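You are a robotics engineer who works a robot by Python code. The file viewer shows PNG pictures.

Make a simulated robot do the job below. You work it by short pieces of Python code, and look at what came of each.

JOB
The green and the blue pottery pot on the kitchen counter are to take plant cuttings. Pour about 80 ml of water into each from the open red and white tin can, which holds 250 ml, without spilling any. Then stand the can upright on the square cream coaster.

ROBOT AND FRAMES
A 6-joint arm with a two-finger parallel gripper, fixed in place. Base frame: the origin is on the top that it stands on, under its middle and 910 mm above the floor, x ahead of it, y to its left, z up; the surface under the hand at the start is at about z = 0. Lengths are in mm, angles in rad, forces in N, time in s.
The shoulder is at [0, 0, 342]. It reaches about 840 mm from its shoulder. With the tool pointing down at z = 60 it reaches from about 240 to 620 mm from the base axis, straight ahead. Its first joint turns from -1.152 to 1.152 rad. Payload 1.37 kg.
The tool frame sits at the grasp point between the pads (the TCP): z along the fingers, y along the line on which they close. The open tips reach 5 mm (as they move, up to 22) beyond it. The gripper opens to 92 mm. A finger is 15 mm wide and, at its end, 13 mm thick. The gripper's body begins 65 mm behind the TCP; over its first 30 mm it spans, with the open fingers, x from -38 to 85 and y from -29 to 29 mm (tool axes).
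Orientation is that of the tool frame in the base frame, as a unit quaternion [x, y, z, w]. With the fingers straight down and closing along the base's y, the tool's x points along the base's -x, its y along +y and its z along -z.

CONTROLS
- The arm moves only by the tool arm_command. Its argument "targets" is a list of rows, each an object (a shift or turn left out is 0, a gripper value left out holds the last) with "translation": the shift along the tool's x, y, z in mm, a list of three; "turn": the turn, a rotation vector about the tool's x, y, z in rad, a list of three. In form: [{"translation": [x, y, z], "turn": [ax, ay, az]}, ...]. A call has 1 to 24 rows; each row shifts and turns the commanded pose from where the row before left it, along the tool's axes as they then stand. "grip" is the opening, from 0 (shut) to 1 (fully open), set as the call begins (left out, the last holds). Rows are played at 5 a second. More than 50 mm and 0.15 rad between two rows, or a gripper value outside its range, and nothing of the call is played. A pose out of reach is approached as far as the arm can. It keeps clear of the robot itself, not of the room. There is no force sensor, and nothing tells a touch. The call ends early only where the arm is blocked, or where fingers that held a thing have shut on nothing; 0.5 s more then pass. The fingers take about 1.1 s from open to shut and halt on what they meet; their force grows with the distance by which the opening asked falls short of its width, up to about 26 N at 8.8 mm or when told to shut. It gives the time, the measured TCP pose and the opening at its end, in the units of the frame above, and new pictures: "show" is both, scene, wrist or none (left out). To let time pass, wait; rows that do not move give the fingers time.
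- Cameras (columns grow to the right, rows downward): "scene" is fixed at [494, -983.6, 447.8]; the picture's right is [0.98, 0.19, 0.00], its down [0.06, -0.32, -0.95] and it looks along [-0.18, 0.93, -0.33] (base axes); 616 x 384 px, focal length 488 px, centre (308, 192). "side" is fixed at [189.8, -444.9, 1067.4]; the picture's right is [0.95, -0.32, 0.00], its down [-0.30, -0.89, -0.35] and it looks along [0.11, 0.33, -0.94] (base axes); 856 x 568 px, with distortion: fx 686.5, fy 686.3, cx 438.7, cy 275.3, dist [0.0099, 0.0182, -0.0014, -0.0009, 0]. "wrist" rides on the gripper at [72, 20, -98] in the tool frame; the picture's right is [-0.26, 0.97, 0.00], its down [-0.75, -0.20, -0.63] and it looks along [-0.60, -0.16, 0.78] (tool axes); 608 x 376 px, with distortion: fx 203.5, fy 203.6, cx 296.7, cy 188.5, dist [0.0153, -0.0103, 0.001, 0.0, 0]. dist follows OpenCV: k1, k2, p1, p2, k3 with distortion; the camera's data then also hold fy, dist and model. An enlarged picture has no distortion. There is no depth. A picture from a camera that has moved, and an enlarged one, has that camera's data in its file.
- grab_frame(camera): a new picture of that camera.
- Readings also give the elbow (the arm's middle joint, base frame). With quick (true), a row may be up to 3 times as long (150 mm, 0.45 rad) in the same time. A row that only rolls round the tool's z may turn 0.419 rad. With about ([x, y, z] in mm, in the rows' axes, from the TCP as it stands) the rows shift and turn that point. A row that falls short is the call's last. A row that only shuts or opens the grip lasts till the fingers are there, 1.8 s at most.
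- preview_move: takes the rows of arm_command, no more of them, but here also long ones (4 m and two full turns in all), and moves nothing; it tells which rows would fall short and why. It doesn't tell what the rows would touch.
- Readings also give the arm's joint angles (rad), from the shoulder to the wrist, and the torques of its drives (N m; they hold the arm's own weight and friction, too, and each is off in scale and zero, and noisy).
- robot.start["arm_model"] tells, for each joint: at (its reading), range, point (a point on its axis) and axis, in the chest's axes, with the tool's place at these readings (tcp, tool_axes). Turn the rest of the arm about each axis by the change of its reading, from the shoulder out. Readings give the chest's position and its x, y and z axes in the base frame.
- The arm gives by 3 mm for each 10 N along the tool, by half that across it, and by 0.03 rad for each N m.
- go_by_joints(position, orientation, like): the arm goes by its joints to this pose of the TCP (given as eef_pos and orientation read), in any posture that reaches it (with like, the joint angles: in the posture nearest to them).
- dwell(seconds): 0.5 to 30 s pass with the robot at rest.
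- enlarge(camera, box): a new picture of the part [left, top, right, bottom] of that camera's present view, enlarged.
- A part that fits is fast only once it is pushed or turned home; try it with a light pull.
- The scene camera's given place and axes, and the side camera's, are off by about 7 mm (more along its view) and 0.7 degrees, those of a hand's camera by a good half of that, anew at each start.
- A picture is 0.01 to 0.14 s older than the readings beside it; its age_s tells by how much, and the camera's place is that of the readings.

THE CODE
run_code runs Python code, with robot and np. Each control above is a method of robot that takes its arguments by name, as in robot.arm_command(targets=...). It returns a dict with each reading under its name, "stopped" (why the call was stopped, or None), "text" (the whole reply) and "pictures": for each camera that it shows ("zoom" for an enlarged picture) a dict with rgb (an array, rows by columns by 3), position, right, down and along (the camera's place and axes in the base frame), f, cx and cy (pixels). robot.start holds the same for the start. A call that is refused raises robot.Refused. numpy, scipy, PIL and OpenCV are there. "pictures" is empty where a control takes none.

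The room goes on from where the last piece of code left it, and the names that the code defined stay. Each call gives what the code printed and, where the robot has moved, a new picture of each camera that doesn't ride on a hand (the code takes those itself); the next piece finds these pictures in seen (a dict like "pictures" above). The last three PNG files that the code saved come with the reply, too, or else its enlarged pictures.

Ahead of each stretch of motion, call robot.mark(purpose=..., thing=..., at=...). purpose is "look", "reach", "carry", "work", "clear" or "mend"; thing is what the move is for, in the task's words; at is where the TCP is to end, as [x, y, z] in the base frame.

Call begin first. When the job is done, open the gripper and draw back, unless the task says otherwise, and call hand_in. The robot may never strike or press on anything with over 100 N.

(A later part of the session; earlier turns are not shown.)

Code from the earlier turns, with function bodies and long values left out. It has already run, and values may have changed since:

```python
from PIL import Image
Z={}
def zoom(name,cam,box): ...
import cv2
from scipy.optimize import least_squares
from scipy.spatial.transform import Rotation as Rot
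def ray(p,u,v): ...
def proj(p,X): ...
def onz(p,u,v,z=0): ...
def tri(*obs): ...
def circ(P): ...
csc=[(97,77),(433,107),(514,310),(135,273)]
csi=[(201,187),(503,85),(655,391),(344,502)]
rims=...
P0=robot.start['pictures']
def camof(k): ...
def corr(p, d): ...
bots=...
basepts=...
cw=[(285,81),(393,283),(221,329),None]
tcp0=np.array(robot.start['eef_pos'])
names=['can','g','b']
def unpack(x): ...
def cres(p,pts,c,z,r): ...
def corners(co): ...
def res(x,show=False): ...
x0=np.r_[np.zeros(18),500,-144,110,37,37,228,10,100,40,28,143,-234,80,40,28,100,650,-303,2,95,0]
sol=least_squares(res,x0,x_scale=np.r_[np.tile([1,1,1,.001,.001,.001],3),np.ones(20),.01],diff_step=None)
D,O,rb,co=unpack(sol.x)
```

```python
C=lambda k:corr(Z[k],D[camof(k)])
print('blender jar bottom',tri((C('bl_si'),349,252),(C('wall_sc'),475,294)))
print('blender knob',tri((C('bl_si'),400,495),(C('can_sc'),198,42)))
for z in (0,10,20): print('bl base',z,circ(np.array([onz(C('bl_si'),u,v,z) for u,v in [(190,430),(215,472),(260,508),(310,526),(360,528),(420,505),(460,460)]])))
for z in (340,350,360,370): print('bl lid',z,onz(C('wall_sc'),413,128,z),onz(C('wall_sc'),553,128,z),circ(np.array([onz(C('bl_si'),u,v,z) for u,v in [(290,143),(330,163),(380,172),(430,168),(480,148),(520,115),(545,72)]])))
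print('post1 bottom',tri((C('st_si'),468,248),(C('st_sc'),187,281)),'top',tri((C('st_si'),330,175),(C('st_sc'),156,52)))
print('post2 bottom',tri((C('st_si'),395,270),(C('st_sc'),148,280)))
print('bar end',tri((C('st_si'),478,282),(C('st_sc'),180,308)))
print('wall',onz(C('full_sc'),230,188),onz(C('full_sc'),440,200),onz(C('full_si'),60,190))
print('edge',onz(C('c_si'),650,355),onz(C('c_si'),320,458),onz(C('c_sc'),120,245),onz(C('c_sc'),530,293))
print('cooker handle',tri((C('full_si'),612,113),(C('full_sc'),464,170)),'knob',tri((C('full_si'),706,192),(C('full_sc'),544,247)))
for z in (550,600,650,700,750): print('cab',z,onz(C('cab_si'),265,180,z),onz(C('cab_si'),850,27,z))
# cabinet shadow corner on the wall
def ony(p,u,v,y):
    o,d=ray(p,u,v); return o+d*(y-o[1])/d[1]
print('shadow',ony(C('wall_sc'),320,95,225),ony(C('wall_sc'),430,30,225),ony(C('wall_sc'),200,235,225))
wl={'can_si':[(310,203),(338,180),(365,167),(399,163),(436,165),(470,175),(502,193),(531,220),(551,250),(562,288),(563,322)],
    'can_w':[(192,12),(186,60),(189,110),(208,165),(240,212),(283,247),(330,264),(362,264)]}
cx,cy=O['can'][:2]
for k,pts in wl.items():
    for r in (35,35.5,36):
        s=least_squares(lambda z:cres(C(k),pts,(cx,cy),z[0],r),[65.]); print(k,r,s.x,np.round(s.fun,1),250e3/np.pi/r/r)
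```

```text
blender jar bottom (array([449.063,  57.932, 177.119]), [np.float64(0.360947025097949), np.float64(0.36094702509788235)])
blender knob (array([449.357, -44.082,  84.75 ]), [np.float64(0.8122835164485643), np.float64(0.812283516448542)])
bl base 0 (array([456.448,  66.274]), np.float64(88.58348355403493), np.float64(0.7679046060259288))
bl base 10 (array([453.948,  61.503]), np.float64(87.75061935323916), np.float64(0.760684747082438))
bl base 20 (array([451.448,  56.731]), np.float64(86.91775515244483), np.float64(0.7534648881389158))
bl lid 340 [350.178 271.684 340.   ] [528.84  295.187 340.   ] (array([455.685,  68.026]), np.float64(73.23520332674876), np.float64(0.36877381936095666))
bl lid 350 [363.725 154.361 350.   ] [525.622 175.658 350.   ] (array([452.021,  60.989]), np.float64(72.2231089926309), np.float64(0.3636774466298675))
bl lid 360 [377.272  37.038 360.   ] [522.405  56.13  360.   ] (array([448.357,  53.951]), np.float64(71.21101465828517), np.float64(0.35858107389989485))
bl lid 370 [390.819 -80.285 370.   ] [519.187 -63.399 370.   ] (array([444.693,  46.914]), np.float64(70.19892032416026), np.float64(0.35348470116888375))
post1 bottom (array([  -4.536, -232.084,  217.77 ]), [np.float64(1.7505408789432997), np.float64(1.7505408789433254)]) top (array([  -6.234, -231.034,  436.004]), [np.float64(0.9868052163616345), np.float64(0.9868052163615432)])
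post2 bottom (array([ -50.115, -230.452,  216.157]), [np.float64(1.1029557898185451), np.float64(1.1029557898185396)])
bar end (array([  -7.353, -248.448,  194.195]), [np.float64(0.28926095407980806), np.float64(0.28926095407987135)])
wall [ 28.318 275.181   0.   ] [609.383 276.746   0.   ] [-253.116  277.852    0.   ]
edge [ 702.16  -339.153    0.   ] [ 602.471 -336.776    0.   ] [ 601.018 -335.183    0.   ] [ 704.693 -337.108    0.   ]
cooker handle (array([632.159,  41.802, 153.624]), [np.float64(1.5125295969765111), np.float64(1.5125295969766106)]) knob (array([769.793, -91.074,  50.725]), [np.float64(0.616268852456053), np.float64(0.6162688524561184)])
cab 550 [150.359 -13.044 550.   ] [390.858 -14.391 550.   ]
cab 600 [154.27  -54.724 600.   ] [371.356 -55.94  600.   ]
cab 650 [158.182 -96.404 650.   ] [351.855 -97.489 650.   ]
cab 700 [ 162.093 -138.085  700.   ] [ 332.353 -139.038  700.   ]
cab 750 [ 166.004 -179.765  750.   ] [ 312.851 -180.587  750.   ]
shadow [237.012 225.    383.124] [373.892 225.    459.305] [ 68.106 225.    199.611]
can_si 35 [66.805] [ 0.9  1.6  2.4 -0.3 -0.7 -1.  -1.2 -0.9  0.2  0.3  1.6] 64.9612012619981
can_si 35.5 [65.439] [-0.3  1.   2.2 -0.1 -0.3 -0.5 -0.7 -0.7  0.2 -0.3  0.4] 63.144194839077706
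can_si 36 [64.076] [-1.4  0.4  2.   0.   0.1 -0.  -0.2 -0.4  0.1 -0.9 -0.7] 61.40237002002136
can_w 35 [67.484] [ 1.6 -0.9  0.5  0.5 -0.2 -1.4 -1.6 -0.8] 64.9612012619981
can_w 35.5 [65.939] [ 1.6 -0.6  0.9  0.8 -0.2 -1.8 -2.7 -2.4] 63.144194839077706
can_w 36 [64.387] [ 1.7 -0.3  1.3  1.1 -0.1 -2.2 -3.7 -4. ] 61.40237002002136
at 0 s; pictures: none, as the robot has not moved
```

```python
AM=robot.start['arm_model']; JI=[0,1,3,4,5,6]
q0=np.array(AM['at'])[JI]; RNG=np.array(AM['range'])[JI]
CH=np.array([0,0,342.]); PT=np.array(AM['point'])[JI]+CH; AX=np.array(AM['axis'])[JI]; AX/=np.linalg.norm(AX,axis=1)[:,None]
T0=np.array(AM['tcp'])+CH; R0=np.array(AM['tool_axes']).T
def rv(a): return Rot.from_rotvec(a).as_matrix()
def fk(q,full=False):
    R=np.eye(3);t=np.zeros(3);ps=[];ax=[]
    for i in range(6):
        ps.append(R@PT[i]+t);ax.append(R@AX[i])
        Ri=rv(AX[i]*(q[i]-q0[i])); t=R@(PT[i]-Ri@PT[i])+t; R=R@Ri
    return (R@T0+t,R@R0,np.array(ps),np.array(ax)) if full else (R@T0+t,R@R0)
def ik(p,R,q):
    q=np.array(q,float)
    for it in range(100):
        P,Rr,ps,ax=fk(q,True); e=np.r_[(p-P)/200,Rot.from_matrix(R@Rr.T).as_rotvec()]
        if np.linalg.norm(e)<1e-5: break
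        J=np.r_[np.cross(ax,P-ps).T/200,ax.T]; dq=np.linalg.solve(J.T@J+1e-4*np.eye(6),J.T@e)
        q+=dq*min(1,0.3/np.abs(dq).max())
    return q,np.linalg.norm(e)
rad=np.radians;deg=np.degrees
def Rg(psi,p):
    psi,p=rad(psi),rad(p); f=np.array([np.cos(psi),np.sin(psi),0]); up=np.array([0,0,1.])
    z=f*np.cos(p)-up*np.sin(p); x=f*np.sin(p)+up*np.cos(p); return np.c_[x,np.cross(z,x),z]
HC,RC=110.3,36.7
POT={'g':O['g'][:3].copy(),'b':O['b'][:3].copy()}
def pour_pose(pot,al,be,p,d,th,back=13,h=22):
    u=np.array([np.cos(rad(al)),np.sin(rad(al)),0]); Rt=rv(np.cross([0,0,1],u)*rad(th))
    lip=POT[pot]-back*u+[0,0,h]
    return lip+Rt@(-RC*u-[0,0,d]),Rt@Rg(al-be,p)
def spheres(q):
    P,R,ps,ax=fk(q,True);S=[]
    for s in(-25,0,25): S.append(('elbow',ps[2]+s*ax[2],62))
    for s in np.linspace(.3,.9,5): S.append(('upper',ps[1]+(ps[2]-ps[1])*s,62))
    for s in np.linspace(0,1,5): S.append(('fore',ps[3]+(ps[4]-ps[3])*s,55))
    for s in(-25,25): S.append(('wrist',ps[4]+s*ax[4],48))
    for z in(-160,-130): S.append(('flange',P+R@[0,0,z],40))
    for y in(-12,12): S.append(('body',P+R@[0,y,-88],28))
    S.append(('box',P+R@[-32,0,-92],22)); S.append(('cam',P+R@[78,22,-108],24))
    for y in(-1,1): S.append(('knuck',P+R@[0,y*55,-30],13));S.append(('tip',P+R@[0,y*46,4],11))
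    return S
def dcyl(c,cen,r,z0,z1):
    a=np.hypot(*(c[:2]-cen))-r; b=max(z0-c[2],c[2]-z1)
    return np.hypot(max(a,0),max(b,0))+min(max(a,b),0)
OBS={'blbase':((450,58),88,0,150),'bljar':((450,58),73,150,385),'blknob':((449,-35),22,60,110),'blhandle':((545,58),20,215,340),
 'cooker':((770,45),135,0,235),'ckh':((630,42),42,140,165),'post':((-5,-231),20,170,460),'base':((0,0),90,0,250),
 'g':((226.8,9.3),45,0,95),'b':((144.5,-236),48,0,78)}
def dobs(c):
    o={k:dcyl(c,np.array(v[0]),*v[1:]) for k,v in OBS.items()}
    o['cab']=min(np.linalg.norm([max(150-c[0],0),max(y-c[1],0),max(z-c[2],0)]) for y,z in[(-30,570),(-55,600),(-80,630)])
    o['table']=c[2]; return o
def clear(q,n=3):
    L={}
    for nm,c,r in spheres(q):
        for k,dv in dobs(c).items():
            if nm=='upper' and k=='base': continue
            if k not in L or dv-r<L[k][0]: L[k]=(int(dv-r),nm+'-'+k)
    return sorted(L.values())[:n]
print(clear(q0))
seed=np.array([.5,.9,2.2,0,.8,0])
p,d=28,48
for psi in(20,40,60,80):
    q,e=ik(np.array([502.7,-146.3,HC-d]),Rg(psi,p),seed+[0,0,0,1.5,0,0]);print('grasp',psi,q,round(e,3),clear(q))
for psi in(0,15,30):
    q,e=ik(np.array([650,-298,HC-d+2.5]),Rg(psi,p),seed+[0,0,0,1.5,0,0]);print('place',psi,q,round(e,3),clear(q))
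for pot,als,ths in(('g',(130,150,170),(0,48,63)),('b',(130,160,190),(0,58,74))):
  for al in als:
    for be in(0,25,45):
        for th in ths:
            q,e=ik(*pour_pose(pot,al,be,p,d,th,back=13 if th else 70,h=22 if th else 45),seed);print(pot,al,be,th,q,round(e,3),clear(q))
```

```text
[(-9, 'fore-cab'), (37, 'cam-bljar'), (56, 'knuck-blhandle')]
grasp 20 [0.54  1.233 1.838 2.221 1.039 0.063] 0.0 [(34, 'knuck-blknob'), (49, 'tip-table'), (60, 'knuck-blbase')]
grasp 40 [0.604 1.272 1.617 1.698 1.032 0.285] 0.0 [(45, 'tip-blknob'), (49, 'tip-table'), (69, 'tip-blbase')]
grasp 60 [0.615 1.35  1.324 1.258 1.178 0.508] 0.0 [(49, 'tip-table'), (53, 'tip-blknob'), (79, 'tip-blbase')]
grasp 80 [0.587 1.478 0.944 0.952 1.451 0.654] 0.0 [(49, 'tip-table'), (67, 'tip-blknob'), (93, 'tip-blbase')]
place 0 [0.557 1.458 0.985 2.099 0.571 0.68 ] 0.0 [(51, 'tip-table'), (116, 'upper-post'), (127, 'elbow-bljar')]
place 15 [0.615 1.562 0.711 1.58  0.746 1.044] 0.0 [(51, 'tip-table'), (110, 'upper-post'), (148, 'elbow-bljar')]
place 30 [0.653 1.681 0.4   1.26  0.996 1.259] 0.075 [(53, 'tip-table'), (105, 'upper-post'), (145, 'elbow-b')]
g 130 0 0 [0.465 1.197 1.658 0.367 1.348 0.115] 0.0 [(48, 'knuck-blbase'), (56, 'tip-g'), (62, 'knuck-blknob')]
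g 130 0 48 [0.266 0.763 2.326 0.504 0.29  0.106] 0.0 [(-45, 'elbow-cab'), (31, 'tip-g'), (48, 'knuck-blbase')]
g 130 0 63 [ 0.159  0.671  2.48   0.473 -0.025  0.24 ] 0.0 [(-62, 'elbow-cab'), (39, 'tip-g'), (50, 'knuck-blbase')]
g 130 25 0 [0.611 1.162 1.824 0.654 1.204 0.107] 0.0 [(37, 'tip-g'), (61, 'tip-blbase'), (70, 'knuck-blknob')]
g 130 25 48 [ 0.464  0.793  2.479  1.796  0.442 -1.162] 0.0 [(-7, 'elbow-cab'), (15, 'tip-g'), (61, 'tip-blbase')]
g 130 25 63 [ 0.381  0.73   2.641  2.527  0.553 -1.868] 0.0 [(-39, 'elbow-cab'), (21, 'tip-g'), (62, 'tip-blbase')]
g 130 45 0 [0.714 1.139 1.994 0.94  1.087 0.008] 0.0 [(21, 'tip-g'), (71, 'tip-blbase'), (74, 'wrist-b')]
g 130 45 48 [ 0.618  0.91   2.585  2.089  0.797 -1.491] 0.0 [(3, 'tip-g'), (55, 'elbow-cab'), (68, 'tip-blbase')]
g 130 45 63 [ 0.566  0.904  2.731  2.43   1.015 -1.911] 0.0 [(9, 'tip-g'), (42, 'elbow-cab'), (49, 'wrist-base')]
g 150 0 0 [0.27  1.235 1.51  0.224 1.467 0.097] 0.0 [(4, 'knuck-blbase'), (23, 'body-blknob'), (34, 'cam-bljar')]
g 150 0 48 [0.152 0.775 2.253 0.257 0.352 0.119] 0.0 [(-62, 'elbow-cab'), (17, 'wrist-bljar'), (31, 'knuck-blbase')]
g 150 0 63 [ 0.088  0.677  2.433 -0.431  0.018  0.867] 0.0 [(-62, 'elbow-cab'), (38, 'knuck-blbase'), (39, 'tip-g')]
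g 150 25 0 [0.416 1.2   1.646 0.489 1.34  0.156] 0.0 [(15, 'knuck-blbase'), (34, 'knuck-blknob'), (37, 'tip-g')]
g 150 25 48 [ 0.362  0.798  2.355  1.292  0.427 -0.878] 0.0 [(-26, 'elbow-cab'), (15, 'tip-g'), (36, 'knuck-blbase')]
g 150 25 63 [ 0.333  0.722  2.533  2.141  0.437 -1.768] 0.0 [(-50, 'elbow-cab'), (21, 'tip-g'), (42, 'tip-blbase')]
g 150 45 0 [0.523 1.165 1.804 0.732 1.207 0.13 ] 0.0 [(21, 'tip-g'), (24, 'tip-blbase'), (37, 'knuck-blknob')]
g 150 45 48 [ 0.523  0.884  2.429  1.675  0.679 -1.265] 0.0 [(3, 'tip-g'), (27, 'elbow-cab'), (41, 'tip-blbase')]
g 150 45 63 [ 0.522  0.849  2.582  2.081  0.797 -1.806] 0.0 [(9, 'tip-g'), (18, 'elbow-cab'), (45, 'tip-blbase')]
g 170 0 0 [0.078 1.26  1.425 0.086 1.537 0.043] 0.0 [(-36, 'body-blbase'), (-35, 'fore-bljar'), (-19, 'box-blknob')]
g 170 0 48 [0.033 0.783 2.214 0.09  0.389 0.054] 0.0 [(-62, 'elbow-cab'), (-9, 'wrist-bljar'), (31, 'tip-g')]
g 170 0 63 [ 0.009  0.68   2.407 -0.079  0.037  0.244] 0.0 [(-62, 'elbow-cab'), (38, 'fore-bljar'), (39, 'tip-g')]
g 170 25 0 [0.224 1.234 1.515 0.342 1.45  0.146] 0.0 [(-26, 'knuck-blbase'), (3, 'cam-bljar'), (4, 'box-blknob')]
g 170 25 48 [ 0.246  0.81   2.257  0.908  0.473 -0.711] 0.0 [(-47, 'elbow-cab'), (15, 'tip-g'), (26, 'knuck-blbase')]
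g 170 25 63 [ 0.259  0.726  2.439  1.691  0.389 -1.575] 0.0 [(-51, 'elbow-cab'), (21, 'tip-g'), (38, 'tip-blbase')]
g 170 45 0 [0.335 1.199 1.65  0.562 1.325 0.175] 0.0 [(-19, 'knuck-blbase'), (21, 'tip-g'), (25, 'body-blknob')]
g 170 45 48 [ 0.406  0.884  2.294  1.273  0.668 -1.046] 0.0 [(3, 'tip-g'), (4, 'elbow-cab'), (28, 'tip-blbase')]
g 170 45 63 [ 0.439  0.834  2.445  1.683  0.697 -1.619] 0.0 [(-2, 'elbow-cab'), (9, 'tip-g'), (35, 'tip-blbase')]
b 130 0 0 [ 0.947  1.403  1.089 -0.066  1.731 -0.045] 0.0 [(53, 'tip-b'), (58, 'upper-post'), (62, 'tip-table')]
b 130 0 58 [ 0.986  0.801  2.147 -0.03   0.263 -0.084] 0.0 [(33, 'tip-b'), (53, 'upper-post'), (88, 'elbow-cab')]
b 130 0 74 [ 1.007  0.72   2.366 -0.182 -0.155  0.048] 0.0 [(42, 'tip-b'), (55, 'upper-post'), (69, 'elbow-cab')]
b 130 25 0 [1.081 1.389 1.128 0.202 1.693 0.133] 0.0 [(31, 'upper-post'), (34, 'tip-b'), (62, 'tip-table')]
b 130 25 58 [ 1.184  0.845  2.113  0.849  0.481 -0.906] 0.0 [(16, 'tip-b'), (18, 'upper-post'), (74, 'tip-table')]
b 130 25 74 [ 1.236  0.778  2.309  1.65   0.447 -1.834] 0.0 [(17, 'upper-post'), (24, 'tip-b'), (88, 'tip-table')]
b 130 45 0 [1.185 1.346 1.256 0.414 1.572 0.236] 0.0 [(9, 'upper-post'), (18, 'tip-b'), (62, 'tip-table')]
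b 130 45 58 [ 1.325  0.929  2.087  1.089  0.73  -1.091] 0.0 [(-13, 'upper-post'), (4, 'tip-b'), (64, 'tip-table')]
b 130 45 74 [ 1.384  0.887  2.242  1.466  0.754 -1.663] 0.0 [(-17, 'upper-post'), (11, 'tip-b'), (76, 'tip-table')]
b 160 0 0 [ 0.684  1.34   1.276 -0.295  1.583 -0.166] 0.0 [(53, 'tip-b'), (62, 'tip-table'), (101, 'upper-post')]
b 160 0 58 [ 0.866  0.789  2.2   -0.162  0.216 -0.358] 0.0 [(33, 'tip-b'), (65, 'elbow-cab'), (73, 'upper-post')]
b 160 0 74 [ 0.961  0.717  2.386 -0.733 -0.18   0.123] 0.0 [(42, 'tip-b'), (61, 'elbow-cab'), (62, 'upper-post')]
b 160 25 0 [ 0.822  1.367  1.193 -0.032  1.664 -0.02 ] 0.0 [(34, 'tip-b'), (62, 'tip-table'), (79, 'upper-post')]
b 160 25 58 [ 1.042  0.857  2.061  0.534  0.56  -0.974] 0.0 [(16, 'tip-b'), (41, 'upper-post'), (74, 'tip-table')]
b 160 25 74 [ 1.142  0.793  2.219  1.096  0.5   -1.693] 0.0 [(24, 'tip-b'), (29, 'upper-post'), (88, 'tip-table')]
b 160 45 0 [0.933 1.357 1.223 0.178 1.634 0.107] 0.0 [(18, 'tip-b'), (61, 'upper-post'), (62, 'tip-table')]
b 160 45 58 [ 1.164  0.955  1.96   0.695  0.842 -1.038] 0.0 [(4, 'tip-b'), (17, 'upper-post'), (64, 'tip-table')]
b 160 45 74 [ 1.252  0.911  2.082  0.963  0.831 -1.503] 0.0 [(2, 'upper-post'), (11, 'tip-b'), (76, 'tip-table')]
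b 190 0 0 [ 0.422  1.246  1.609 -0.536  1.325 -0.165] 0.0 [(53, 'tip-b'), (62, 'tip-table'), (74, 'wrist-blknob')]
b 190 0 58 [ 0.765  0.769  2.312 -0.504  0.117 -0.437] 0.0 [(33, 'tip-b'), (41, 'elbow-cab'), (90, 'tip-table')]
b 190 0 74 [ 0.928  0.712  2.427  2.028  0.208 -3.13 ] 0.0 [(42, 'tip-b'), (54, 'elbow-cab'), (67, 'upper-post')]
b 190 25 0 [ 0.562  1.286  1.454 -0.266  1.468 -0.117] 0.0 [(34, 'tip-b'), (62, 'tip-table'), (116, 'upper-post')]
b 190 25 58 [ 0.898  0.85   2.09   0.292  0.572 -1.127] 0.0 [(16, 'tip-b'), (66, 'upper-post'), (74, 'tip-table')]
b 190 25 74 [ 1.032  0.801  2.183  0.711  0.564 -1.721] 0.0 [(24, 'tip-b'), (45, 'upper-post'), (88, 'tip-table')]
b 190 45 0 [ 0.68   1.302  1.397 -0.062  1.523 -0.03 ] 0.0 [(18, 'tip-b'), (62, 'tip-table'), (101, 'upper-post')]
b 190 45 58 [ 0.993  0.963  1.926  0.4    0.907 -1.114] 0.0 [(4, 'tip-b'), (48, 'upper-post'), (64, 'tip-table')]
b 190 45 74 [ 1.098  0.929  1.994  0.599  0.926 -1.503] 0.0 [(11, 'tip-b'), (29, 'upper-post'), (76, 'tip-table')]
at 0 s; pictures: none, as the robot has not moved
```

```python
P_,R_,ps,ax=fk(q0,True)
for nm,k,uv,i in(('elbow','cab_si',(708,258),2),('wrist','full_si',(714,43),4),('sh','full_si',(164,233),1)):
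    s=least_squares(lambda s:proj(C(k),ps[i]+s[0]*ax[i])[0]-uv,[-50.]);c=ps[i]+s.x[0]*ax[i]
    print(nm,s.x,s.fun,'px per 50mm',np.linalg.norm(np.diff(proj(C(k),[c,c+[50,-6,0]]),axis=0)))
# pot bellies
for n,k,pts,k2,pts2 in(('g','g_si',[(262,330),(272,385),(300,428),(345,463),(400,480),(460,481),(515,464),(570,425),(605,368),(614,295)],'g_sc',[(195,229),(429,218)]),
                ('b','b_si',[(217,300),(226,363),(256,422),(304,469),(365,495),(431,501),(497,487),(554,453),(599,403),(627,342),(635,275),(623,211)],'b_sc',[(161,249),(183,270),(213,283),(255,289),(304,288),(355,280),(405,265),(443,240),(463,206)])):
    s=least_squares(lambda x:np.r_[cres(C(k),pts,O[n][:2],*x),cres(C(k2),pts2,O[n][:2],*x)],[40.,50]);print(n,'belly z,r',s.x,np.abs(s.fun).max())
PROF={'g':np.array([(0,0),(32,0),(50,40),(38.5,85),(40.5,95),(0,95)]),'b':np.array([(0,0),(31,0),(54,33),(38.5,70),(40.5,78),(0,78)])}
def dprof(X,n):
    X=np.atleast_2d(X);Q=np.c_[np.linalg.norm(X[:,:2]-POT[n][:2],axis=1),X[:,2]];pr=PROF[n];dd=[]
    for a,b in zip(pr[1:-1],pr[2:]):
        t=np.clip((Q-a)@(b-a)/((b-a)@(b-a)),0,1);dd.append(np.linalg.norm(Q-a-t[:,None]*(b-a),axis=1))
    dd=np.min(dd,0);ins=(Q[:,1]<pr[-1,1])&(Q[:,0]<np.interp(Q[:,1],pr[1:-1,1],pr[1:-1,0]));return np.where(ins,-dd,dd)
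def dcylv(X,cen,r,z0,z1):
    a=np.linalg.norm(X[:,:2]-cen,axis=1)-r;b=np.maximum(z0-X[:,2],X[:,2]-z1)
    return np.hypot(np.maximum(a,0),np.maximum(b,0))+np.minimum(np.maximum(a,b),0)
def dall(X):
    o={k:dcylv(X,np.array(v[0]),*v[1:]) for k,v in OBS.items() if k not in'gb'}
    o['g']=dprof(X,'g');o['b']=dprof(X,'b');o['table']=X[:,2]
    o['cab']=np.min([np.linalg.norm(np.maximum(np.array([150,y,z])-X,0),axis=1) for y,z in[(-22,560),(-40,582),(-55,600),(-80,630)]],0)
    return o
def spheres(q,p=None,d=None):
    P,R,ps,ax=fk(q,True);S=[]
    for s in(-30,0,30): S.append(('elbow',ps[2]+s*ax[2],52))
    for s in np.linspace(.3,.9,5): S.append(('upper',ps[1]+(ps[2]-ps[1])*s,58))
    for s in np.linspace(0,1,5): S.append(('fore',ps[3]+(ps[4]-ps[3])*s,48))
    for s in(-20,20): S.append(('wrist',ps[4]+s*ax[4],42))
    for z in(-160,-130): S.append(('flange',P+R@[0,0,z],38))
    for y in(-12,12): S.append(('body',P+R@[0,y,-88],28))
    S.append(('box',P+R@[-32,0,-92],22)); S.append(('cam',P+R@[78,22,-108],24))
    for y in(-1,1): S.append(('knuck',P+R@[0,y*55,-25],13));S.append(('tip',P+R@[0,y*44,4],10))
    if p is not None:
        Rc=R@Rg(0,p).T
        for z in np.linspace(d-HC,d,9):
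            for a in np.arange(0,6.28,np.pi/8): S.append(('can',P+Rc@[RC*np.cos(a),RC*np.sin(a),z],0))
    return S
def clear(q,p=None,d=None,n=3,skip=()):
    S=spheres(q,p,d);X=np.array([s[1] for s in S]);r=np.array([s[2] for s in S]);nm=np.array([s[0] for s in S]);L=[]
    for k,dv in dall(X).items():
        if k in skip: continue
        dv=dv-r
        if k=='base': dv[nm=='upper']=999
        i=np.argmin(dv);L.append((int(dv[i]),str(nm[i])+'-'+k))
    return sorted(L)[:n]
print(clear(q0))
d=55
for pot,als,ths in(('g',range(60,200,20),(30,50,63)),('b',range(140,290,20),(40,60,74))):
 for p in(10,20,30):
  out=[]
  for al in als:
    for be in(-90,-60,-30,0,30,45,60,75,90):
        qs=[];ok=True
        for th in ths:
            q,e=ik(*pour_pose(pot,al,be,p,d,th,back=13+(25 if th==ths[0] else 0),h=28+(15 if th==ths[0] else 0)),qs[-1] if qs else seed);qs.append(q)
            if e>1e-3 or (q<RNG[:,0]+.06).any() or (q>RNG[:,1]-.06).any() or q[4]<.3: ok=False;break
        if ok:
            cl=sorted(sum([clear(q,p,d,skip=(pot,)) for q in qs],[]));cp=min(min(c for c in clear(q,p,d,n=20) if c[1].endswith('-'+pot)) for q in qs)
            out.append((cl[0],cp,al,be,qs[-1].round(2).tolist()))
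  for o in sorted(out,reverse=True)[:7]: print(pot,p,o)
```

```text
elbow [-37.965] [ 1.249 -0.302] px per 50mm 121.88110748866237
wrist [-30.186] [ 0.88  -0.362] px per 50mm 49.29186400133157
sh [-45.331] [ 1.384 -0.109] px per 50mm 45.19748495373042
g belly z,r [36.128 48.013] 1.2107238416532704
b belly z,r [31.558 52.889] 2.5161846740218254
[(-6, 'fore-cab'), (37, 'cam-bljar'), (56, 'knuck-blhandle')]
g 10 ((42, 'can-table'), (4, 'can-g'), 140, 60, [0.75, 1.01, 2.45, 1.64, 1.02, -1.5])
g 10 ((42, 'can-table'), (4, 'can-g'), 140, 45, [0.63, 0.87, 2.43, 1.57, 0.78, -1.31])
g 10 ((42, 'can-table'), (4, 'can-g'), 60, -60, [0.44, 1.0, 2.11, 0.16, 1.06, 1.13])
g 10 ((42, 'can-table'), (-6, 'knuck-g'), 60, -90, [0.34, 1.25, 1.86, 0.03, 1.53, 1.11])
g 10 ((39, 'fore-b'), (2, 'tip-g'), 140, 75, [0.83, 1.17, 2.45, 1.64, 1.25, -1.62])
g 10 ((17, 'can-blbase'), (4, 'can-g'), 160, 60, [0.61, 0.99, 2.28, 1.31, 0.99, -1.26])
g 10 ((16, 'can-blbase'), (2, 'tip-g'), 160, 75, [0.69, 1.12, 2.26, 1.36, 1.2, -1.38])
g 20 ((25, 'wrist-blbase'), (-9, 'knuck-g'), 60, -90, [0.26, 1.21, 1.89, -0.05, 1.46, 1.12])
g 20 ((17, 'can-blbase'), (4, 'can-g'), 160, 60, [0.61, 0.96, 2.4, 1.58, 0.94, -1.49])
g 20 ((16, 'elbow-cab'), (4, 'can-g'), 60, -60, [0.35, 0.96, 2.13, 0.06, 1.01, 1.23])
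g 20 ((16, 'can-blbase'), (2, 'tip-g'), 160, 75, [0.69, 1.1, 2.39, 1.58, 1.17, -1.56])
g 20 ((16, 'can-blbase'), (-9, 'knuck-g'), 160, 90, [0.75, 1.25, 2.36, 1.57, 1.39, -1.6])
g 20 ((11, 'knuck-blbase'), (4, 'can-g'), 160, 45, [0.5, 0.84, 2.4, 1.53, 0.72, -1.39])
g 20 ((-7, 'elbow-cab'), (4, 'can-g'), 80, -60, [0.21, 0.98, 2.04, -0.13, 1.09, 1.21])
g 30 ((16, 'can-blbase'), (-12, 'knuck-g'), 160, 90, [0.73, 1.25, 2.48, 1.77, 1.43, -1.75])
g 30 ((5, 'wrist-blbase'), (-12, 'knuck-g'), 60, -90, [0.18, 1.17, 1.94, -0.13, 1.38, 1.15])
g 30 ((-1, 'box-blbase'), (-12, 'knuck-g'), 160, -90, [-0.55, 1.16, 2.15, -1.19, 1.28, 1.31])
g 30 ((-10, 'elbow-cab'), (4, 'can-g'), 60, -60, [0.26, 0.94, 2.16, -0.05, 0.95, 1.35])
g 30 ((-10, 'can-blbase'), (4, 'can-g'), 180, 60, [0.49, 0.93, 2.37, 1.53, 0.89, -1.55])
g 30 ((-10, 'can-blbase'), (0, 'knuck-g'), 180, 75, [0.57, 1.05, 2.35, 1.52, 1.1, -1.55])
g 30 ((-10, 'can-blbase'), (-12, 'knuck-g'), 180, 90, [0.63, 1.19, 2.32, 1.51, 1.3, -1.53])
b 10 ((36, 'can-table'), (11, 'can-b'), 260, 60, [0.55, 1.01, 2.04, -0.32, 1.1, -1.38])
b 10 ((36, 'can-table'), (11, 'can-b'), 240, 60, [0.67, 1.04, 1.89, -0.1, 1.23, -1.37])
b 10 ((36, 'can-table'), (11, 'can-b'), 240, 45, [0.66, 0.91, 2.05, -0.15, 0.95, -1.39])
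b 10 ((36, 'can-table'), (11, 'can-b'), 220, 60, [0.81, 1.07, 1.78, 0.09, 1.32, -1.32])
b 10 ((36, 'can-table'), (11, 'can-b'), 220, 45, [0.78, 0.94, 1.94, 0.05, 1.04, -1.33])
b 10 ((36, 'can-table'), (11, 'can-b'), 220, 30, [0.74, 0.82, 2.11, -0.01, 0.73, -1.32])
b 10 ((36, 'can-table'), (11, 'can-b'), 200, 60, [0.94, 1.08, 1.72, 0.27, 1.35, -1.24])
b 20 ((36, 'can-table'), (11, 'can-b'), 260, 60, [0.64, 1.0, 2.02, -0.21, 1.1, -1.49])
b 20 ((36, 'can-table'), (11, 'can-b'), 240, 60, [0.76, 1.03, 1.9, 0.01, 1.21, -1.46])
b 20 ((36, 'can-table'), (11, 'can-b'), 240, 45, [0.75, 0.9, 2.06, -0.01, 0.93, -1.53])
b 20 ((36, 'can-table'), (11, 'can-b'), 220, 60, [0.88, 1.05, 1.82, 0.2, 1.26, -1.39])
b 20 ((36, 'can-table'), (11, 'can-b'), 220, 45, [0.86, 0.92, 1.97, 0.19, 0.99, -1.46])
b 20 ((36, 'can-table'), (11, 'can-b'), 220, 30, [0.83, 0.81, 2.14, 0.19, 0.69, -1.55])
b 20 ((36, 'can-table'), (11, 'can-b'), 200, 60, [1.01, 1.05, 1.79, 0.39, 1.27, -1.32])
b 30 ((36, 'can-table'), (11, 'can-b'), 260, 60, [0.72, 1.0, 2.01, -0.09, 1.11, -1.59])
b 30 ((36, 'can-table'), (11, 'can-b'), 240, 60, [0.84, 1.02, 1.92, 0.12, 1.19, -1.54])
b 30 ((36, 'can-table'), (11, 'can-b'), 240, 45, [0.84, 0.91, 2.06, 0.14, 0.93, -1.68])
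b 30 ((36, 'can-table'), (11, 'can-b'), 220, 60, [0.96, 1.03, 1.87, 0.32, 1.21, -1.48])
b 30 ((36, 'can-table'), (11, 'can-b'), 220, 45, [0.94, 0.92, 2.01, 0.34, 0.96, -1.61])
b 30 ((36, 'can-table'), (11, 'can-b'), 220, 30, [0.92, 0.82, 2.16, 0.41, 0.69, -1.8])
b 30 ((36, 'can-table'), (11, 'can-b'), 200, 45, [1.04, 0.92, 2.0, 0.54, 0.94, -1.55])
at 0 s; pictures: none, as the robot has not moved
```

```python
PP,DD,PSI0=12,55,65
CAN0=np.array([502.7,-146.3,0])
cmd=[np.array(robot.start['eef_pos']),Rot.from_quat(robot.start['orientation']).as_matrix()]
cmd=[(cmd[0]+T0)/2,Rot.from_matrix(R0).as_matrix()]
def mkrows(poses,start=None):
    P,R=start or cmd;rows=[]
    for p,r in poses:
        rows.append({'translation':(R.T@(p-P)).tolist(),'turn':Rot.from_matrix(R.T@r).as_rotvec().tolist()});P,R=p,r
    return rows
def stats(rows): print('mm',[round(float(np.linalg.norm(r['translation']))) for r in rows],'\nrad',[round(float(np.linalg.norm(r['turn'])),3) for r in rows])
def meas(r): return np.array(r['eef_pos']),Rot.from_quat(r['orientation']).as_matrix()
last=robot.start
def play(poses,**kw):
    global cmd,last
    r=robot.arm_command(targets=mkrows(poses),**kw);cmd=[poses[-1][0].copy(),Rot.from_matrix(poses[-1][1]).as_matrix()];last=r
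    P,R=meas(r);print(r['text']);print('stopped',r['stopped'],'err',P-cmd[0],deg(Rot.from_matrix(R@cmd[1].T).as_rotvec()));return r
def qnow(): return np.array(last['joint angles'])[JI]
def check(poses,q=None,held=False,skip=(),every=1):
    q=qnow() if q is None else q
    for i,(p,r) in enumerate(poses):
        q,e=ik(p,r,q)
        if i%every==0 or i==len(poses)-1: print(i,p.round(),q.round(2),'ERR' if e>1e-3 else '',clear(q,PP if held else None,DD,skip=skip))
    return q
def ease(n,a=0.25):
    t=np.linspace(0,1,1001);v=np.minimum(1,np.minimum(t,1-t)/a);v=np.sin(v*np.pi/2)**2;s=np.cumsum(v);s/=s[-1];return np.interp(np.arange(1,n+1)/n,t,s)
f0=np.array([np.cos(rad(PSI0)),np.sin(rad(PSI0)),0]);RG=Rg(PSI0,PP)
PG=CAN0+[0,0,HC-DD]+3*f0
PRE=PG-RG[:,2]*65
qpre,e=ik(PRE,RG,seed+[0,.4,-.8,1.3,.3,0]);print(qpre,e)
OBS['can']=((502.7,-146.3),37,0,111)
qb,e=ik(PRE-RG[:,2]*45+[0,0,60],Rg(PSI0+5,PP+8),qpre)
qa=q0+(qpre-q0)*np.array([.6,.05,.3,.35,.3,.3])
bez=lambda s,a,b,c,d:(1-s)**3*a+3*s*(1-s)**2*b+3*s*s*(1-s)*c+s**3*d
ss=np.linspace(0,1,201);F=[fk(bez(s,q0,qa,qb,qpre)) for s in ss]
L=np.r_[0,np.cumsum([np.hypot(np.linalg.norm(b[0]-a[0])/200,Rot.from_matrix(a[1].T@b[1]).magnitude()) for a,b in zip(F,F[1:])])]
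reach=[fk(bez(s,q0,qa,qb,qpre)) for s in np.interp(ease(24,.18),L/L[-1],ss)]
reach=[(p,Rot.from_matrix(r).as_matrix()) for p,r in reach]
check(reach);stats(mkrows(reach));print(robot.preview_move(targets=mkrows(reach))['text'])
```

```text
[0.755 1.538 0.996 1.192 1.575 0.572] 1.2702980473290214e-07
0 [597. -71. 307.] [ 0.12  1.    0.72  0.    1.43 -0.11]  [(-6, 'fore-cab'), (37, 'cam-bljar'), (57, 'knuck-blhandle')]
1 [595. -76. 305.] [ 0.13  1.    0.72  0.02  1.43 -0.11]  [(-2, 'elbow-cab'), (40, 'cam-bljar'), (61, 'knuck-blhandle')]
2 [591. -87. 301.] [ 0.16  1.    0.73  0.05  1.43 -0.09]  [(-1, 'elbow-cab'), (47, 'cam-bljar'), (72, 'knuck-blhandle')]
3 [ 585. -103.  295.] [ 0.21  1.01  0.74  0.1   1.44 -0.06]  [(2, 'elbow-cab'), (58, 'cam-bljar'), (83, 'tip-cooker')]
4 [ 578. -118.  286.] [ 0.25  1.02  0.75  0.16  1.45 -0.03]  [(11, 'elbow-cab'), (70, 'cam-bljar'), (88, 'tip-cooker')]
5 [ 570. -132.  277.] [0.3  1.03 0.77 0.22 1.46 0.01]  [(22, 'elbow-cab'), (82, 'cam-bljar'), (95, 'tip-cooker')]
6 [ 562. -144.  267.] [0.34 1.05 0.78 0.27 1.46 0.05]  [(35, 'elbow-cab'), (95, 'cam-bljar'), (102, 'tip-cooker')]
7 [ 554. -155.  256.] [0.38 1.07 0.8  0.33 1.47 0.09]  [(49, 'elbow-cab'), (108, 'cam-bljar'), (111, 'tip-cooker')]
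8 [ 546. -165.  245.] [0.42 1.09 0.81 0.39 1.48 0.13]  [(63, 'elbow-cab'), (107, 'tip-can'), (119, 'elbow-bljar')]
9 [ 539. -173.  234.] [0.46 1.11 0.83 0.45 1.49 0.17]  [(78, 'elbow-cab'), (95, 'tip-can'), (125, 'elbow-bljar')]
10 [ 531. -181.  223.] [0.5  1.13 0.85 0.5  1.5  0.21]  [(84, 'tip-can'), (93, 'elbow-cab'), (127, 'upper-post')]
11 [ 523. -188.  211.] [0.53 1.16 0.87 0.56 1.51 0.26]  [(74, 'tip-can'), (108, 'elbow-cab'), (123, 'upper-post')]
12 [ 516. -194.  200.] [0.57 1.18 0.88 0.62 1.52 0.3 ]  [(65, 'tip-can'), (119, 'upper-cab'), (120, 'upper-post')]
13 [ 509. -199.  188.] [0.6  1.21 0.9  0.68 1.53 0.34]  [(57, 'tip-can'), (116, 'upper-post'), (127, 'upper-cab')]
14 [ 502. -204.  176.] [0.63 1.24 0.92 0.74 1.54 0.38]  [(50, 'tip-can'), (113, 'upper-post'), (135, 'upper-cab')]
15 [ 496. -208.  164.] [0.66 1.27 0.94 0.81 1.55 0.43]  [(45, 'tip-can'), (108, 'upper-post'), (138, 'tip-table')]
16 [ 490. -211.  151.] [0.69 1.31 0.95 0.87 1.56 0.47]  [(40, 'tip-can'), (104, 'upper-post'), (128, 'tip-table')]
17 [ 485. -213.  137.] [0.71 1.35 0.97 0.93 1.57 0.5 ]  [(37, 'tip-can'), (100, 'upper-post'), (117, 'tip-table')]
18 [ 481. -214.  123.] [0.73 1.39 0.98 1.   1.57 0.54]  [(34, 'tip-can'), (97, 'upper-post'), (105, 'tip-table')]
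19 [ 477. -214.  106.] [0.75 1.44 0.99 1.07 1.58 0.57]  [(32, 'tip-can'), (82, 'box-table'), (94, 'upper-post')]
20 [ 476. -210.   89.] [0.76 1.48 1.   1.13 1.58 0.58]  [(31, 'tip-can'), (59, 'box-table'), (93, 'upper-post')]
21 [ 476. -205.   76.] [0.76 1.52 1.   1.17 1.58 0.58]  [(27, 'tip-can'), (43, 'box-table'), (93, 'upper-post')]
22 [ 477. -202.   70.] [0.76 1.54 1.   1.19 1.58 0.57]  [(25, 'tip-can'), (35, 'box-table'), (93, 'upper-post')]
23 [ 477. -201.   69.] [0.75 1.54 1.   1.19 1.57 0.57]  [(24, 'tip-can'), (34, 'box-table'), (93, 'upper-post')]
mm [1, 6, 13, 18, 19, 18, 18, 17, 17, 16, 16, 15, 15, 15, 14, 14, 14, 15, 15, 17, 18, 14, 7, 1] 
rad [0.005, 0.029, 0.065, 0.098, 0.11, 0.113, 0.115, 0.117, 0.119, 0.121, 0.122, 0.123, 0.125, 0.126, 0.126, 0.126, 0.126, 0.125, 0.123, 0.118, 0.097, 0.053, 0.017, 0.002]
every row is in reach
at 0 s; pictures: scene, side
```

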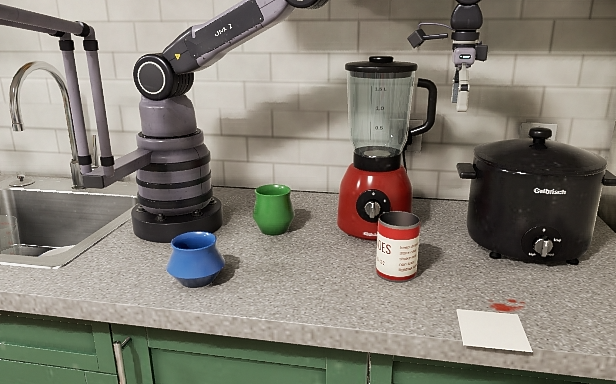

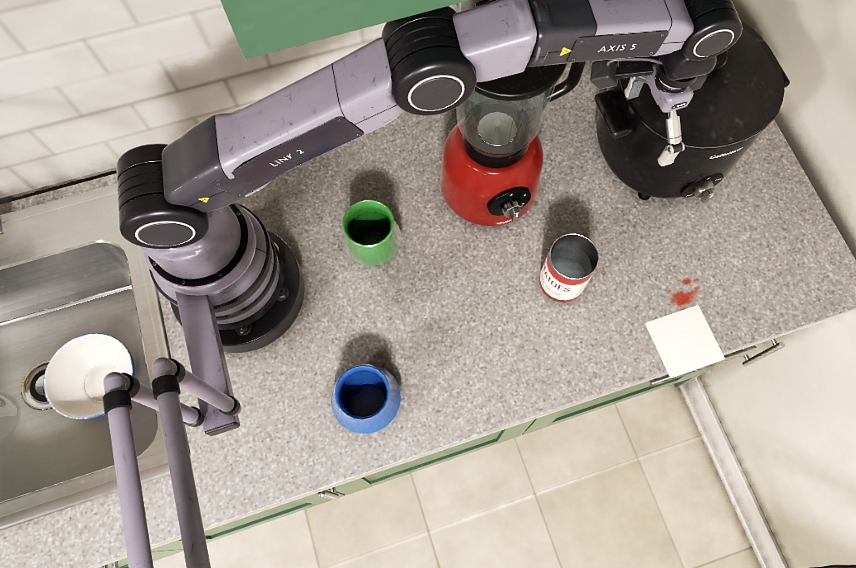

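```python
CANOBS=OBS.pop('can')
def potclear(pot,P,R):
    Rc=R@Rg(0,PP).T
    X=[P+Rc@[RC*np.cos(a),RC*np.sin(a),z] for z in np.linspace(DD-HC,DD,38) for a in np.arange(0,6.28,np.pi/16)]
    c=dprof(np.array(X),pot).min()
    Fp=[P+R@[x,s*y,z] for s in(-1,1) for x in(-9,0,9) for y,z in[(50,14),(52,0),(58,-12),(65,-20),(65,-32),(50,-48),(35,-65)]]
    return c,dprof(np.array(Fp),pot).min()
for pot,al in(('g',143),('b',210)):
  for be in(45,55,65):
    print(pot,be,[(th,h,np.round(potclear(pot,*pour_pose(pot,al,be,PP,DD,th,15,h)),1).tolist()) for th,h in((48,33),(56,27),(63,23),(74,18))])
key=[(PRE,RG),(PG,RG),(PG+[0,0,50],RG)]+[pour_pose('g',143,55,PP,DD,th,b,h) for th,b,h in((30,35,42),(48,15,33),(56,15,27),(65,15,23),(40,25,40))]+[pour_pose('b',210,55,PP,DD,th,b,h) for th,b,h in((40,25,45),(58,15,27),(66,15,22),(77,15,18),(40,25,45))]+[(np.array([652,-298,90.]),Rg(5,PP)),(np.array([652,-298,57.]),Rg(5,PP))]
check(key,qpre,held=True)
print(robot.preview_move(targets=mkrows([reach[7],reach[15]]+key))['text'])
```

```text
g 45 [(48, 33, [7.5, 11.8]), (56, 27, [8.2, 16.7]), (63, 23, [9.0, 20.2]), (74, 18, [10.4, 24.3])]
g 55 [(48, 33, [7.6, 6.8]), (56, 27, [8.2, 11.7]), (63, 23, [9.0, 15.9]), (74, 18, [10.4, 21.4])]
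g 65 [(48, 33, [7.6, 3.0]), (56, 27, [8.3, 8.2]), (63, 23, [9.0, 12.7]), (74, 18, [10.4, 19.3])]
b 45 [(48, 33, [7.6, 12.1]), (56, 27, [8.2, 15.9]), (63, 23, [9.0, 19.5]), (74, 18, [10.4, 24.3])]
b 55 [(48, 33, [7.6, 5.9]), (56, 27, [8.2, 10.2]), (63, 23, [9.0, 14.2]), (74, 18, [10.4, 20.4])]
b 65 [(48, 33, [7.6, 2.0]), (56, 27, [8.3, 6.6]), (63, 23, [9.1, 10.9]), (74, 18, [10.4, 17.6])]
0 [ 477. -201.   69.] [0.75 1.54 1.   1.19 1.57 0.57]  [(13, 'can-table'), (93, 'upper-post'), (110, 'can-blknob')]
1 [ 504. -144.   55.] [0.64 1.54 1.07 1.29 1.49 0.52]  [(0, 'can-table'), (56, 'tip-blknob'), (82, 'tip-blbase')]
2 [ 504. -144.  105.] [0.64 1.4  1.2  1.29 1.49 0.53]  [(49, 'can-table'), (56, 'tip-blknob'), (82, 'tip-blbase')]
3 [302. -47. 108.] [ 0.68  1.09  2.12  1.12  1.06 -0.55]  [(15, 'tip-g'), (41, 'can-table'), (48, 'tip-blbase')]
4 [291. -39. 119.] [ 0.68  1.    2.32  1.38  0.94 -1.03]  [(8, 'can-g'), (51, 'can-blbase'), (54, 'can-table')]
5 [292. -40. 122.] [ 0.69  0.98  2.38  1.51  0.92 -1.25]  [(10, 'can-g'), (50, 'can-blbase'), (60, 'can-table')]
6 [291. -39. 128.] [ 0.69  0.96  2.45  1.67  0.93 -1.51]  [(11, 'can-g'), (50, 'can-blbase'), (71, 'can-table')]
7 [297. -44. 117.] [ 0.68  1.03  2.22  1.25  0.98 -0.79]  [(13, 'tip-g'), (50, 'can-blbase'), (50, 'can-table')]
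8 [ 221. -192.  105.] [ 0.71  1.14  1.67 -0.01  1.35 -0.67]  [(13, 'tip-b'), (38, 'can-table'), (101, 'upper-post')]
9 [ 215. -195.  107.] [ 0.79  1.09  1.74  0.09  1.25 -1.  ]  [(11, 'can-b'), (47, 'can-table'), (87, 'upper-post')]
10 [ 214. -196.  111.] [ 0.83  1.07  1.77  0.14  1.23 -1.15]  [(11, 'can-b'), (55, 'can-table'), (82, 'upper-post')]
11 [ 211. -198.  119.] [ 0.89  1.05  1.8   0.22  1.23 -1.36]  [(12, 'can-b'), (71, 'can-table'), (72, 'upper-post')]
12 [ 221. -192.  105.] [ 0.71  1.14  1.67 -0.01  1.35 -0.67]  [(13, 'tip-b'), (38, 'can-table'), (101, 'upper-post')]
13 [ 652. -298.   90.] [0.6  1.52 0.95 2.21 0.88 0.54]  [(34, 'can-table'), (116, 'upper-post'), (146, 'elbow-bljar')]
14 [ 652. -298.   57.] [0.6  1.62 0.83 2.2  0.87 0.55]  [(1, 'can-table'), (116, 'upper-post'), (146, 'elbow-bljar')]
every row is in reach
at 0 s; pictures: scene, side
```

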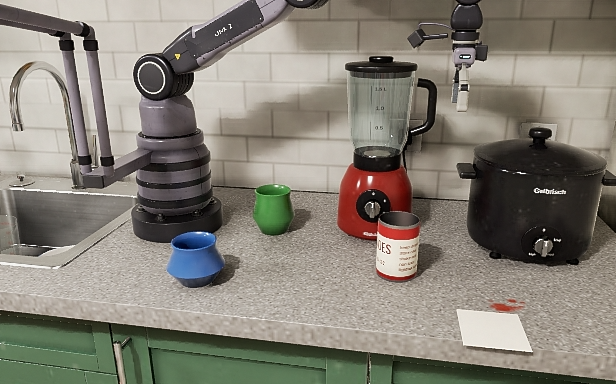

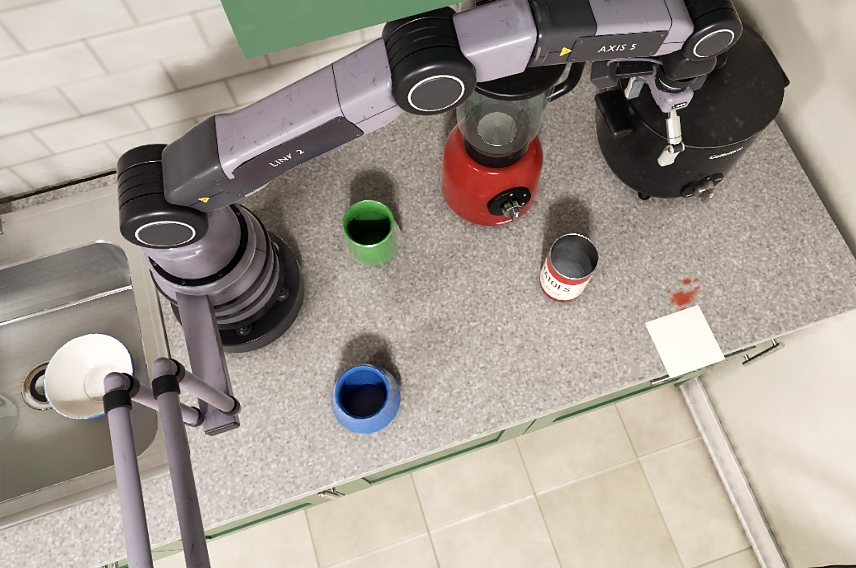

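```python
robot.mark(purpose='reach',thing='red and white tin can',at=PG.round(1).tolist())
r=play(reach,show='wrist')
Z['pre_w']=r['pictures']['wrist']
def ring(c,r,R=np.eye(3),n=72):
    a=np.linspace(0,2*np.pi,n+1);return np.array(c)+np.c_[r*np.cos(a),r*np.sin(a),0*a]@R.T
def overlay(k,curves,sc=2,name=None):
    im=cv2.resize(Z[k]['rgb'],None,fx=sc,fy=sc,interpolation=cv2.INTER_CUBIC).copy()
    for X in curves:
        for u in proj(C(k),X):
            if np.abs(u).max()<3000: cv2.circle(im,(int(u[0]*sc),int(u[1]*sc)),1,(255,255,0),-1)
    Image.fromarray(im).save((name or k+'_o')+'.png')
overlay('pre_w',[ring(CAN0,RC),ring(CAN0+[0,0,HC],RC)])
```

```text
t: 5.3
eef_pos: [476.8, -200.4, 69.4]
orientation: [0.656, 0.417, 0.53, -0.338]
opening: 92.1
joint angles: [0.754, 1.534, 0.0, 1.004, 1.192, 1.573, 0.571]
joint torques: [-0.07, -11.59, -0.35, -2.28, 0.39, 0.83, 0.11]
elbow: [262.4, -244.1, 321.7]
joints allow a turn about the tool's z of: [2.443, -3.491]
chest position: [-0.2, -0.4, 342.0]
chest axes: [[1.0, 0.0, 0.0], [0.0, 1.0, 0.0], [0.0, 0.0, 1.0]]
stopped None err [-0.298  0.804  0.586] [-0.034  0.107 -0.048]
at 5 s; pictures: scene, side, pre_w_o.png
```

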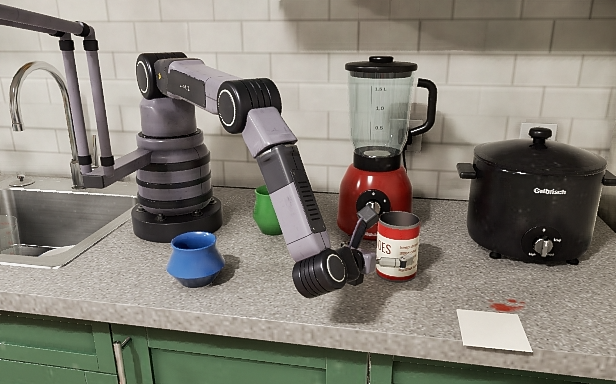

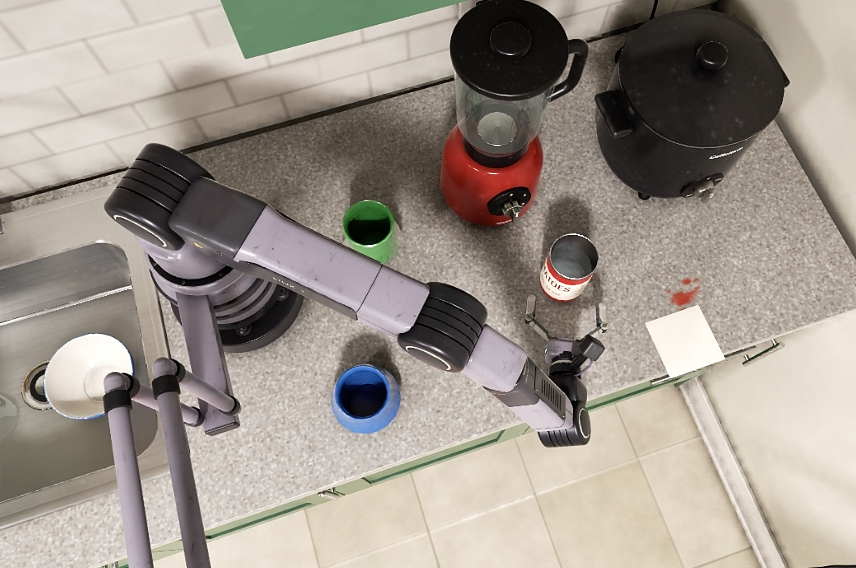

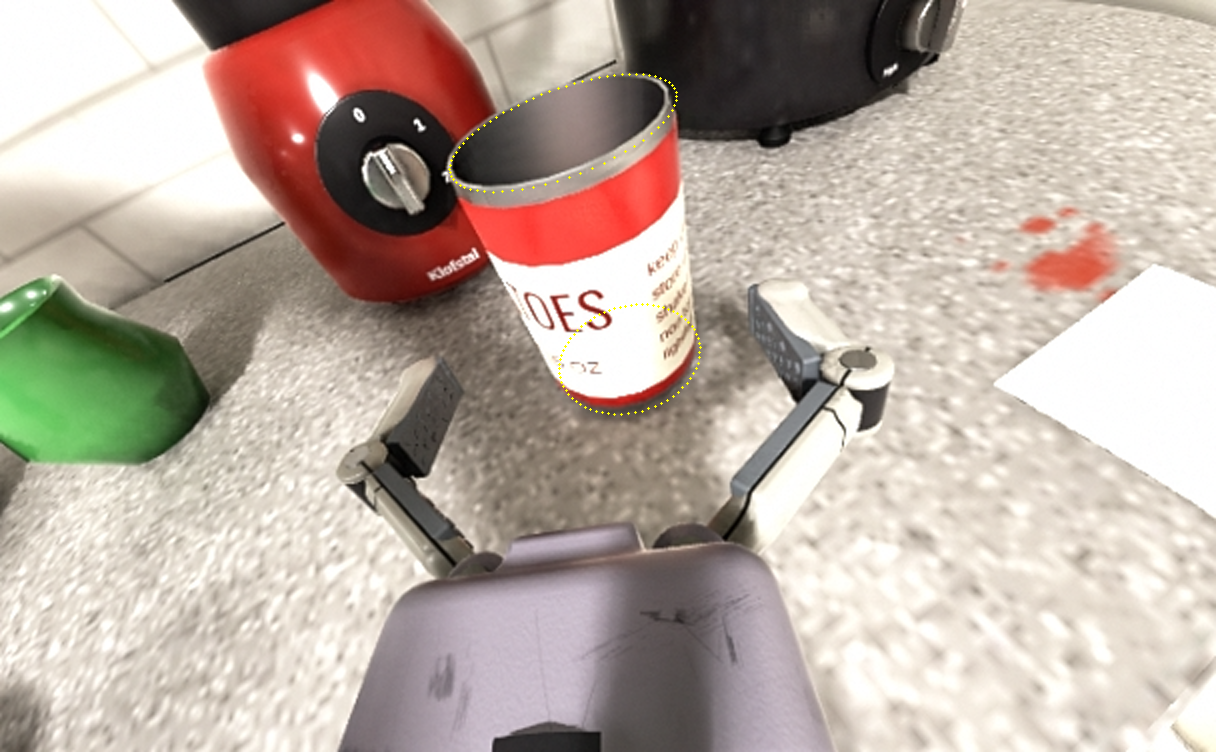

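```python
P,R=meas(last)
def totool(k,u,v,axis,val,pose):
    P,R=pose;o,d=ray(C(k),u,v);o=R.T@(o-P);d=R.T@d;return o+d*(val-o[axis])/d[axis]
for u,v in[(440,358),(462,392),(427,476),(392,444)]: print(totool('pre_w',u/2,v/2,1,-46,(P,R)))
for u,v in[(752,287),(750,332),(800,400),(822,358)]: print(totool('pre_w',u/2,v/2,1,46,(P,R)))
for u,v in[(857,358),(892,368),(360,462),(738,490)]: print(totool('pre_w',u/2,v/2,0,9,(P,R)))
zoom('pre2_w','wrist',[200,20,380,220]);zoom('pre_si','side',[500,220,640,380])
```

```text
[ 11.142 -46.     -1.433]
[ -2.901 -46.     -1.147]
[ -2.191 -46.    -34.25 ]
[ 12.295 -46.    -36.066]
[ 5.515 46.     7.342]
[-12.516  46.     11.1  ]
[ -5.421  46.    -28.569]
[ 13.356  46.    -36.994]
[  9.     53.927 -34.046]
[  9.     57.835 -38.549]
[  9.    -56.465 -36.391]
[  9.     24.622 -59.248]
pre2_w (378, 608, 3) {'position': array([ 459.8, -282.1,  160.5]), 'right': array([ 0.851, -0.457, -0.257]), 'down': array([-0.51 , -0.61 , -0.606]), 'along': array([ 0.121,  0.647, -0.753]), 'f': 385.4, 'cx': 316.5, 'cy': 318.0, 'age_s': 0.044}
pre_si (569, 856, 3) {'position': array([ 189.8, -444.9, 1067.4]), 'right': array([ 0.947, -0.321,  0.   ]), 'down': array([-0.301, -0.888, -0.346]), 'along': array([ 0.111,  0.328, -0.938]), 'f': 2438.1, 'cx': -38.3, 'cy': 196.3, 'age_s': 0.082}
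at 5 s; pictures: pre2_w.png, pre_si.png
```

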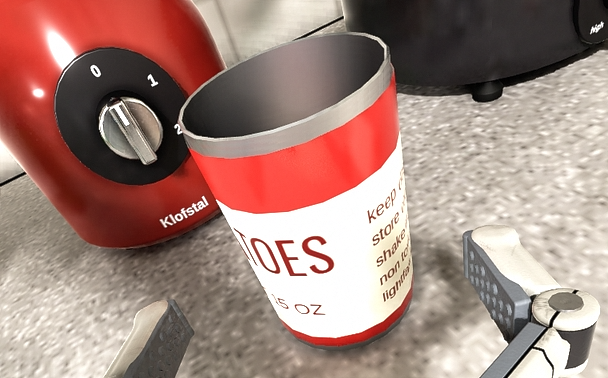

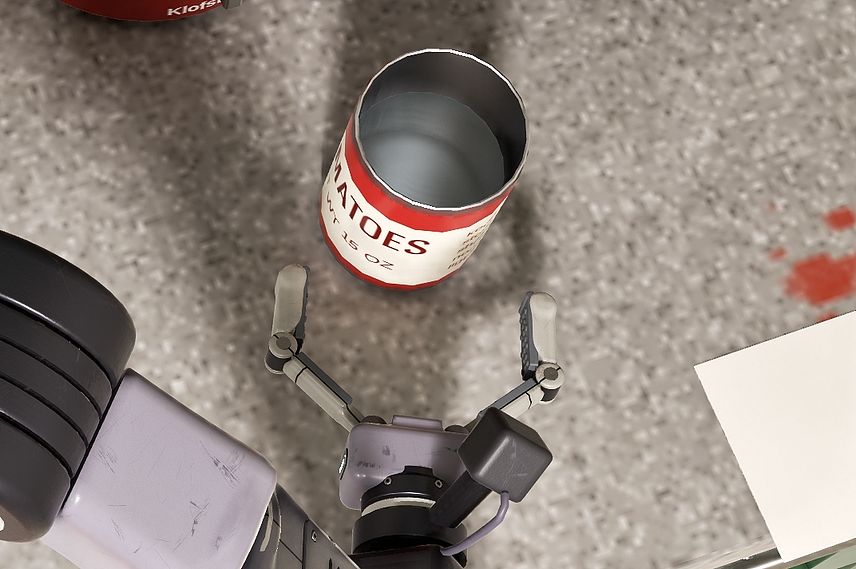

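```python
for u,v in[(282,343),(549,375),(303,267),(530,294)]: print(totool('pre_si',u,v,0,10,(P,R)))
print(R.T@(CAN0+[0,0,55]-P))
for a,b in(((282,343),(180,231)),((549,375),(428.5,179))):
    X,e=tri((C('pre_si'),*a),(C('pre_w'),*b));print(R.T@(X-P),e)
```

```text
[ 10.    -57.293 -37.385]
[ 10.     53.864 -38.252]
[ 10.    -50.013   0.609]
[10.    46.365 -0.19 ]
[-1.532  0.581 61.663]
[  8.482 -57.02  -36.22 ] [np.float64(0.2817617962734754), np.float64(0.2817617962734334)]
[ 12.868  52.309 -39.122] [np.float64(1.130572319106359), np.float64(1.1305723191064327)]
at 5 s; pictures: none, as the robot has not moved
```

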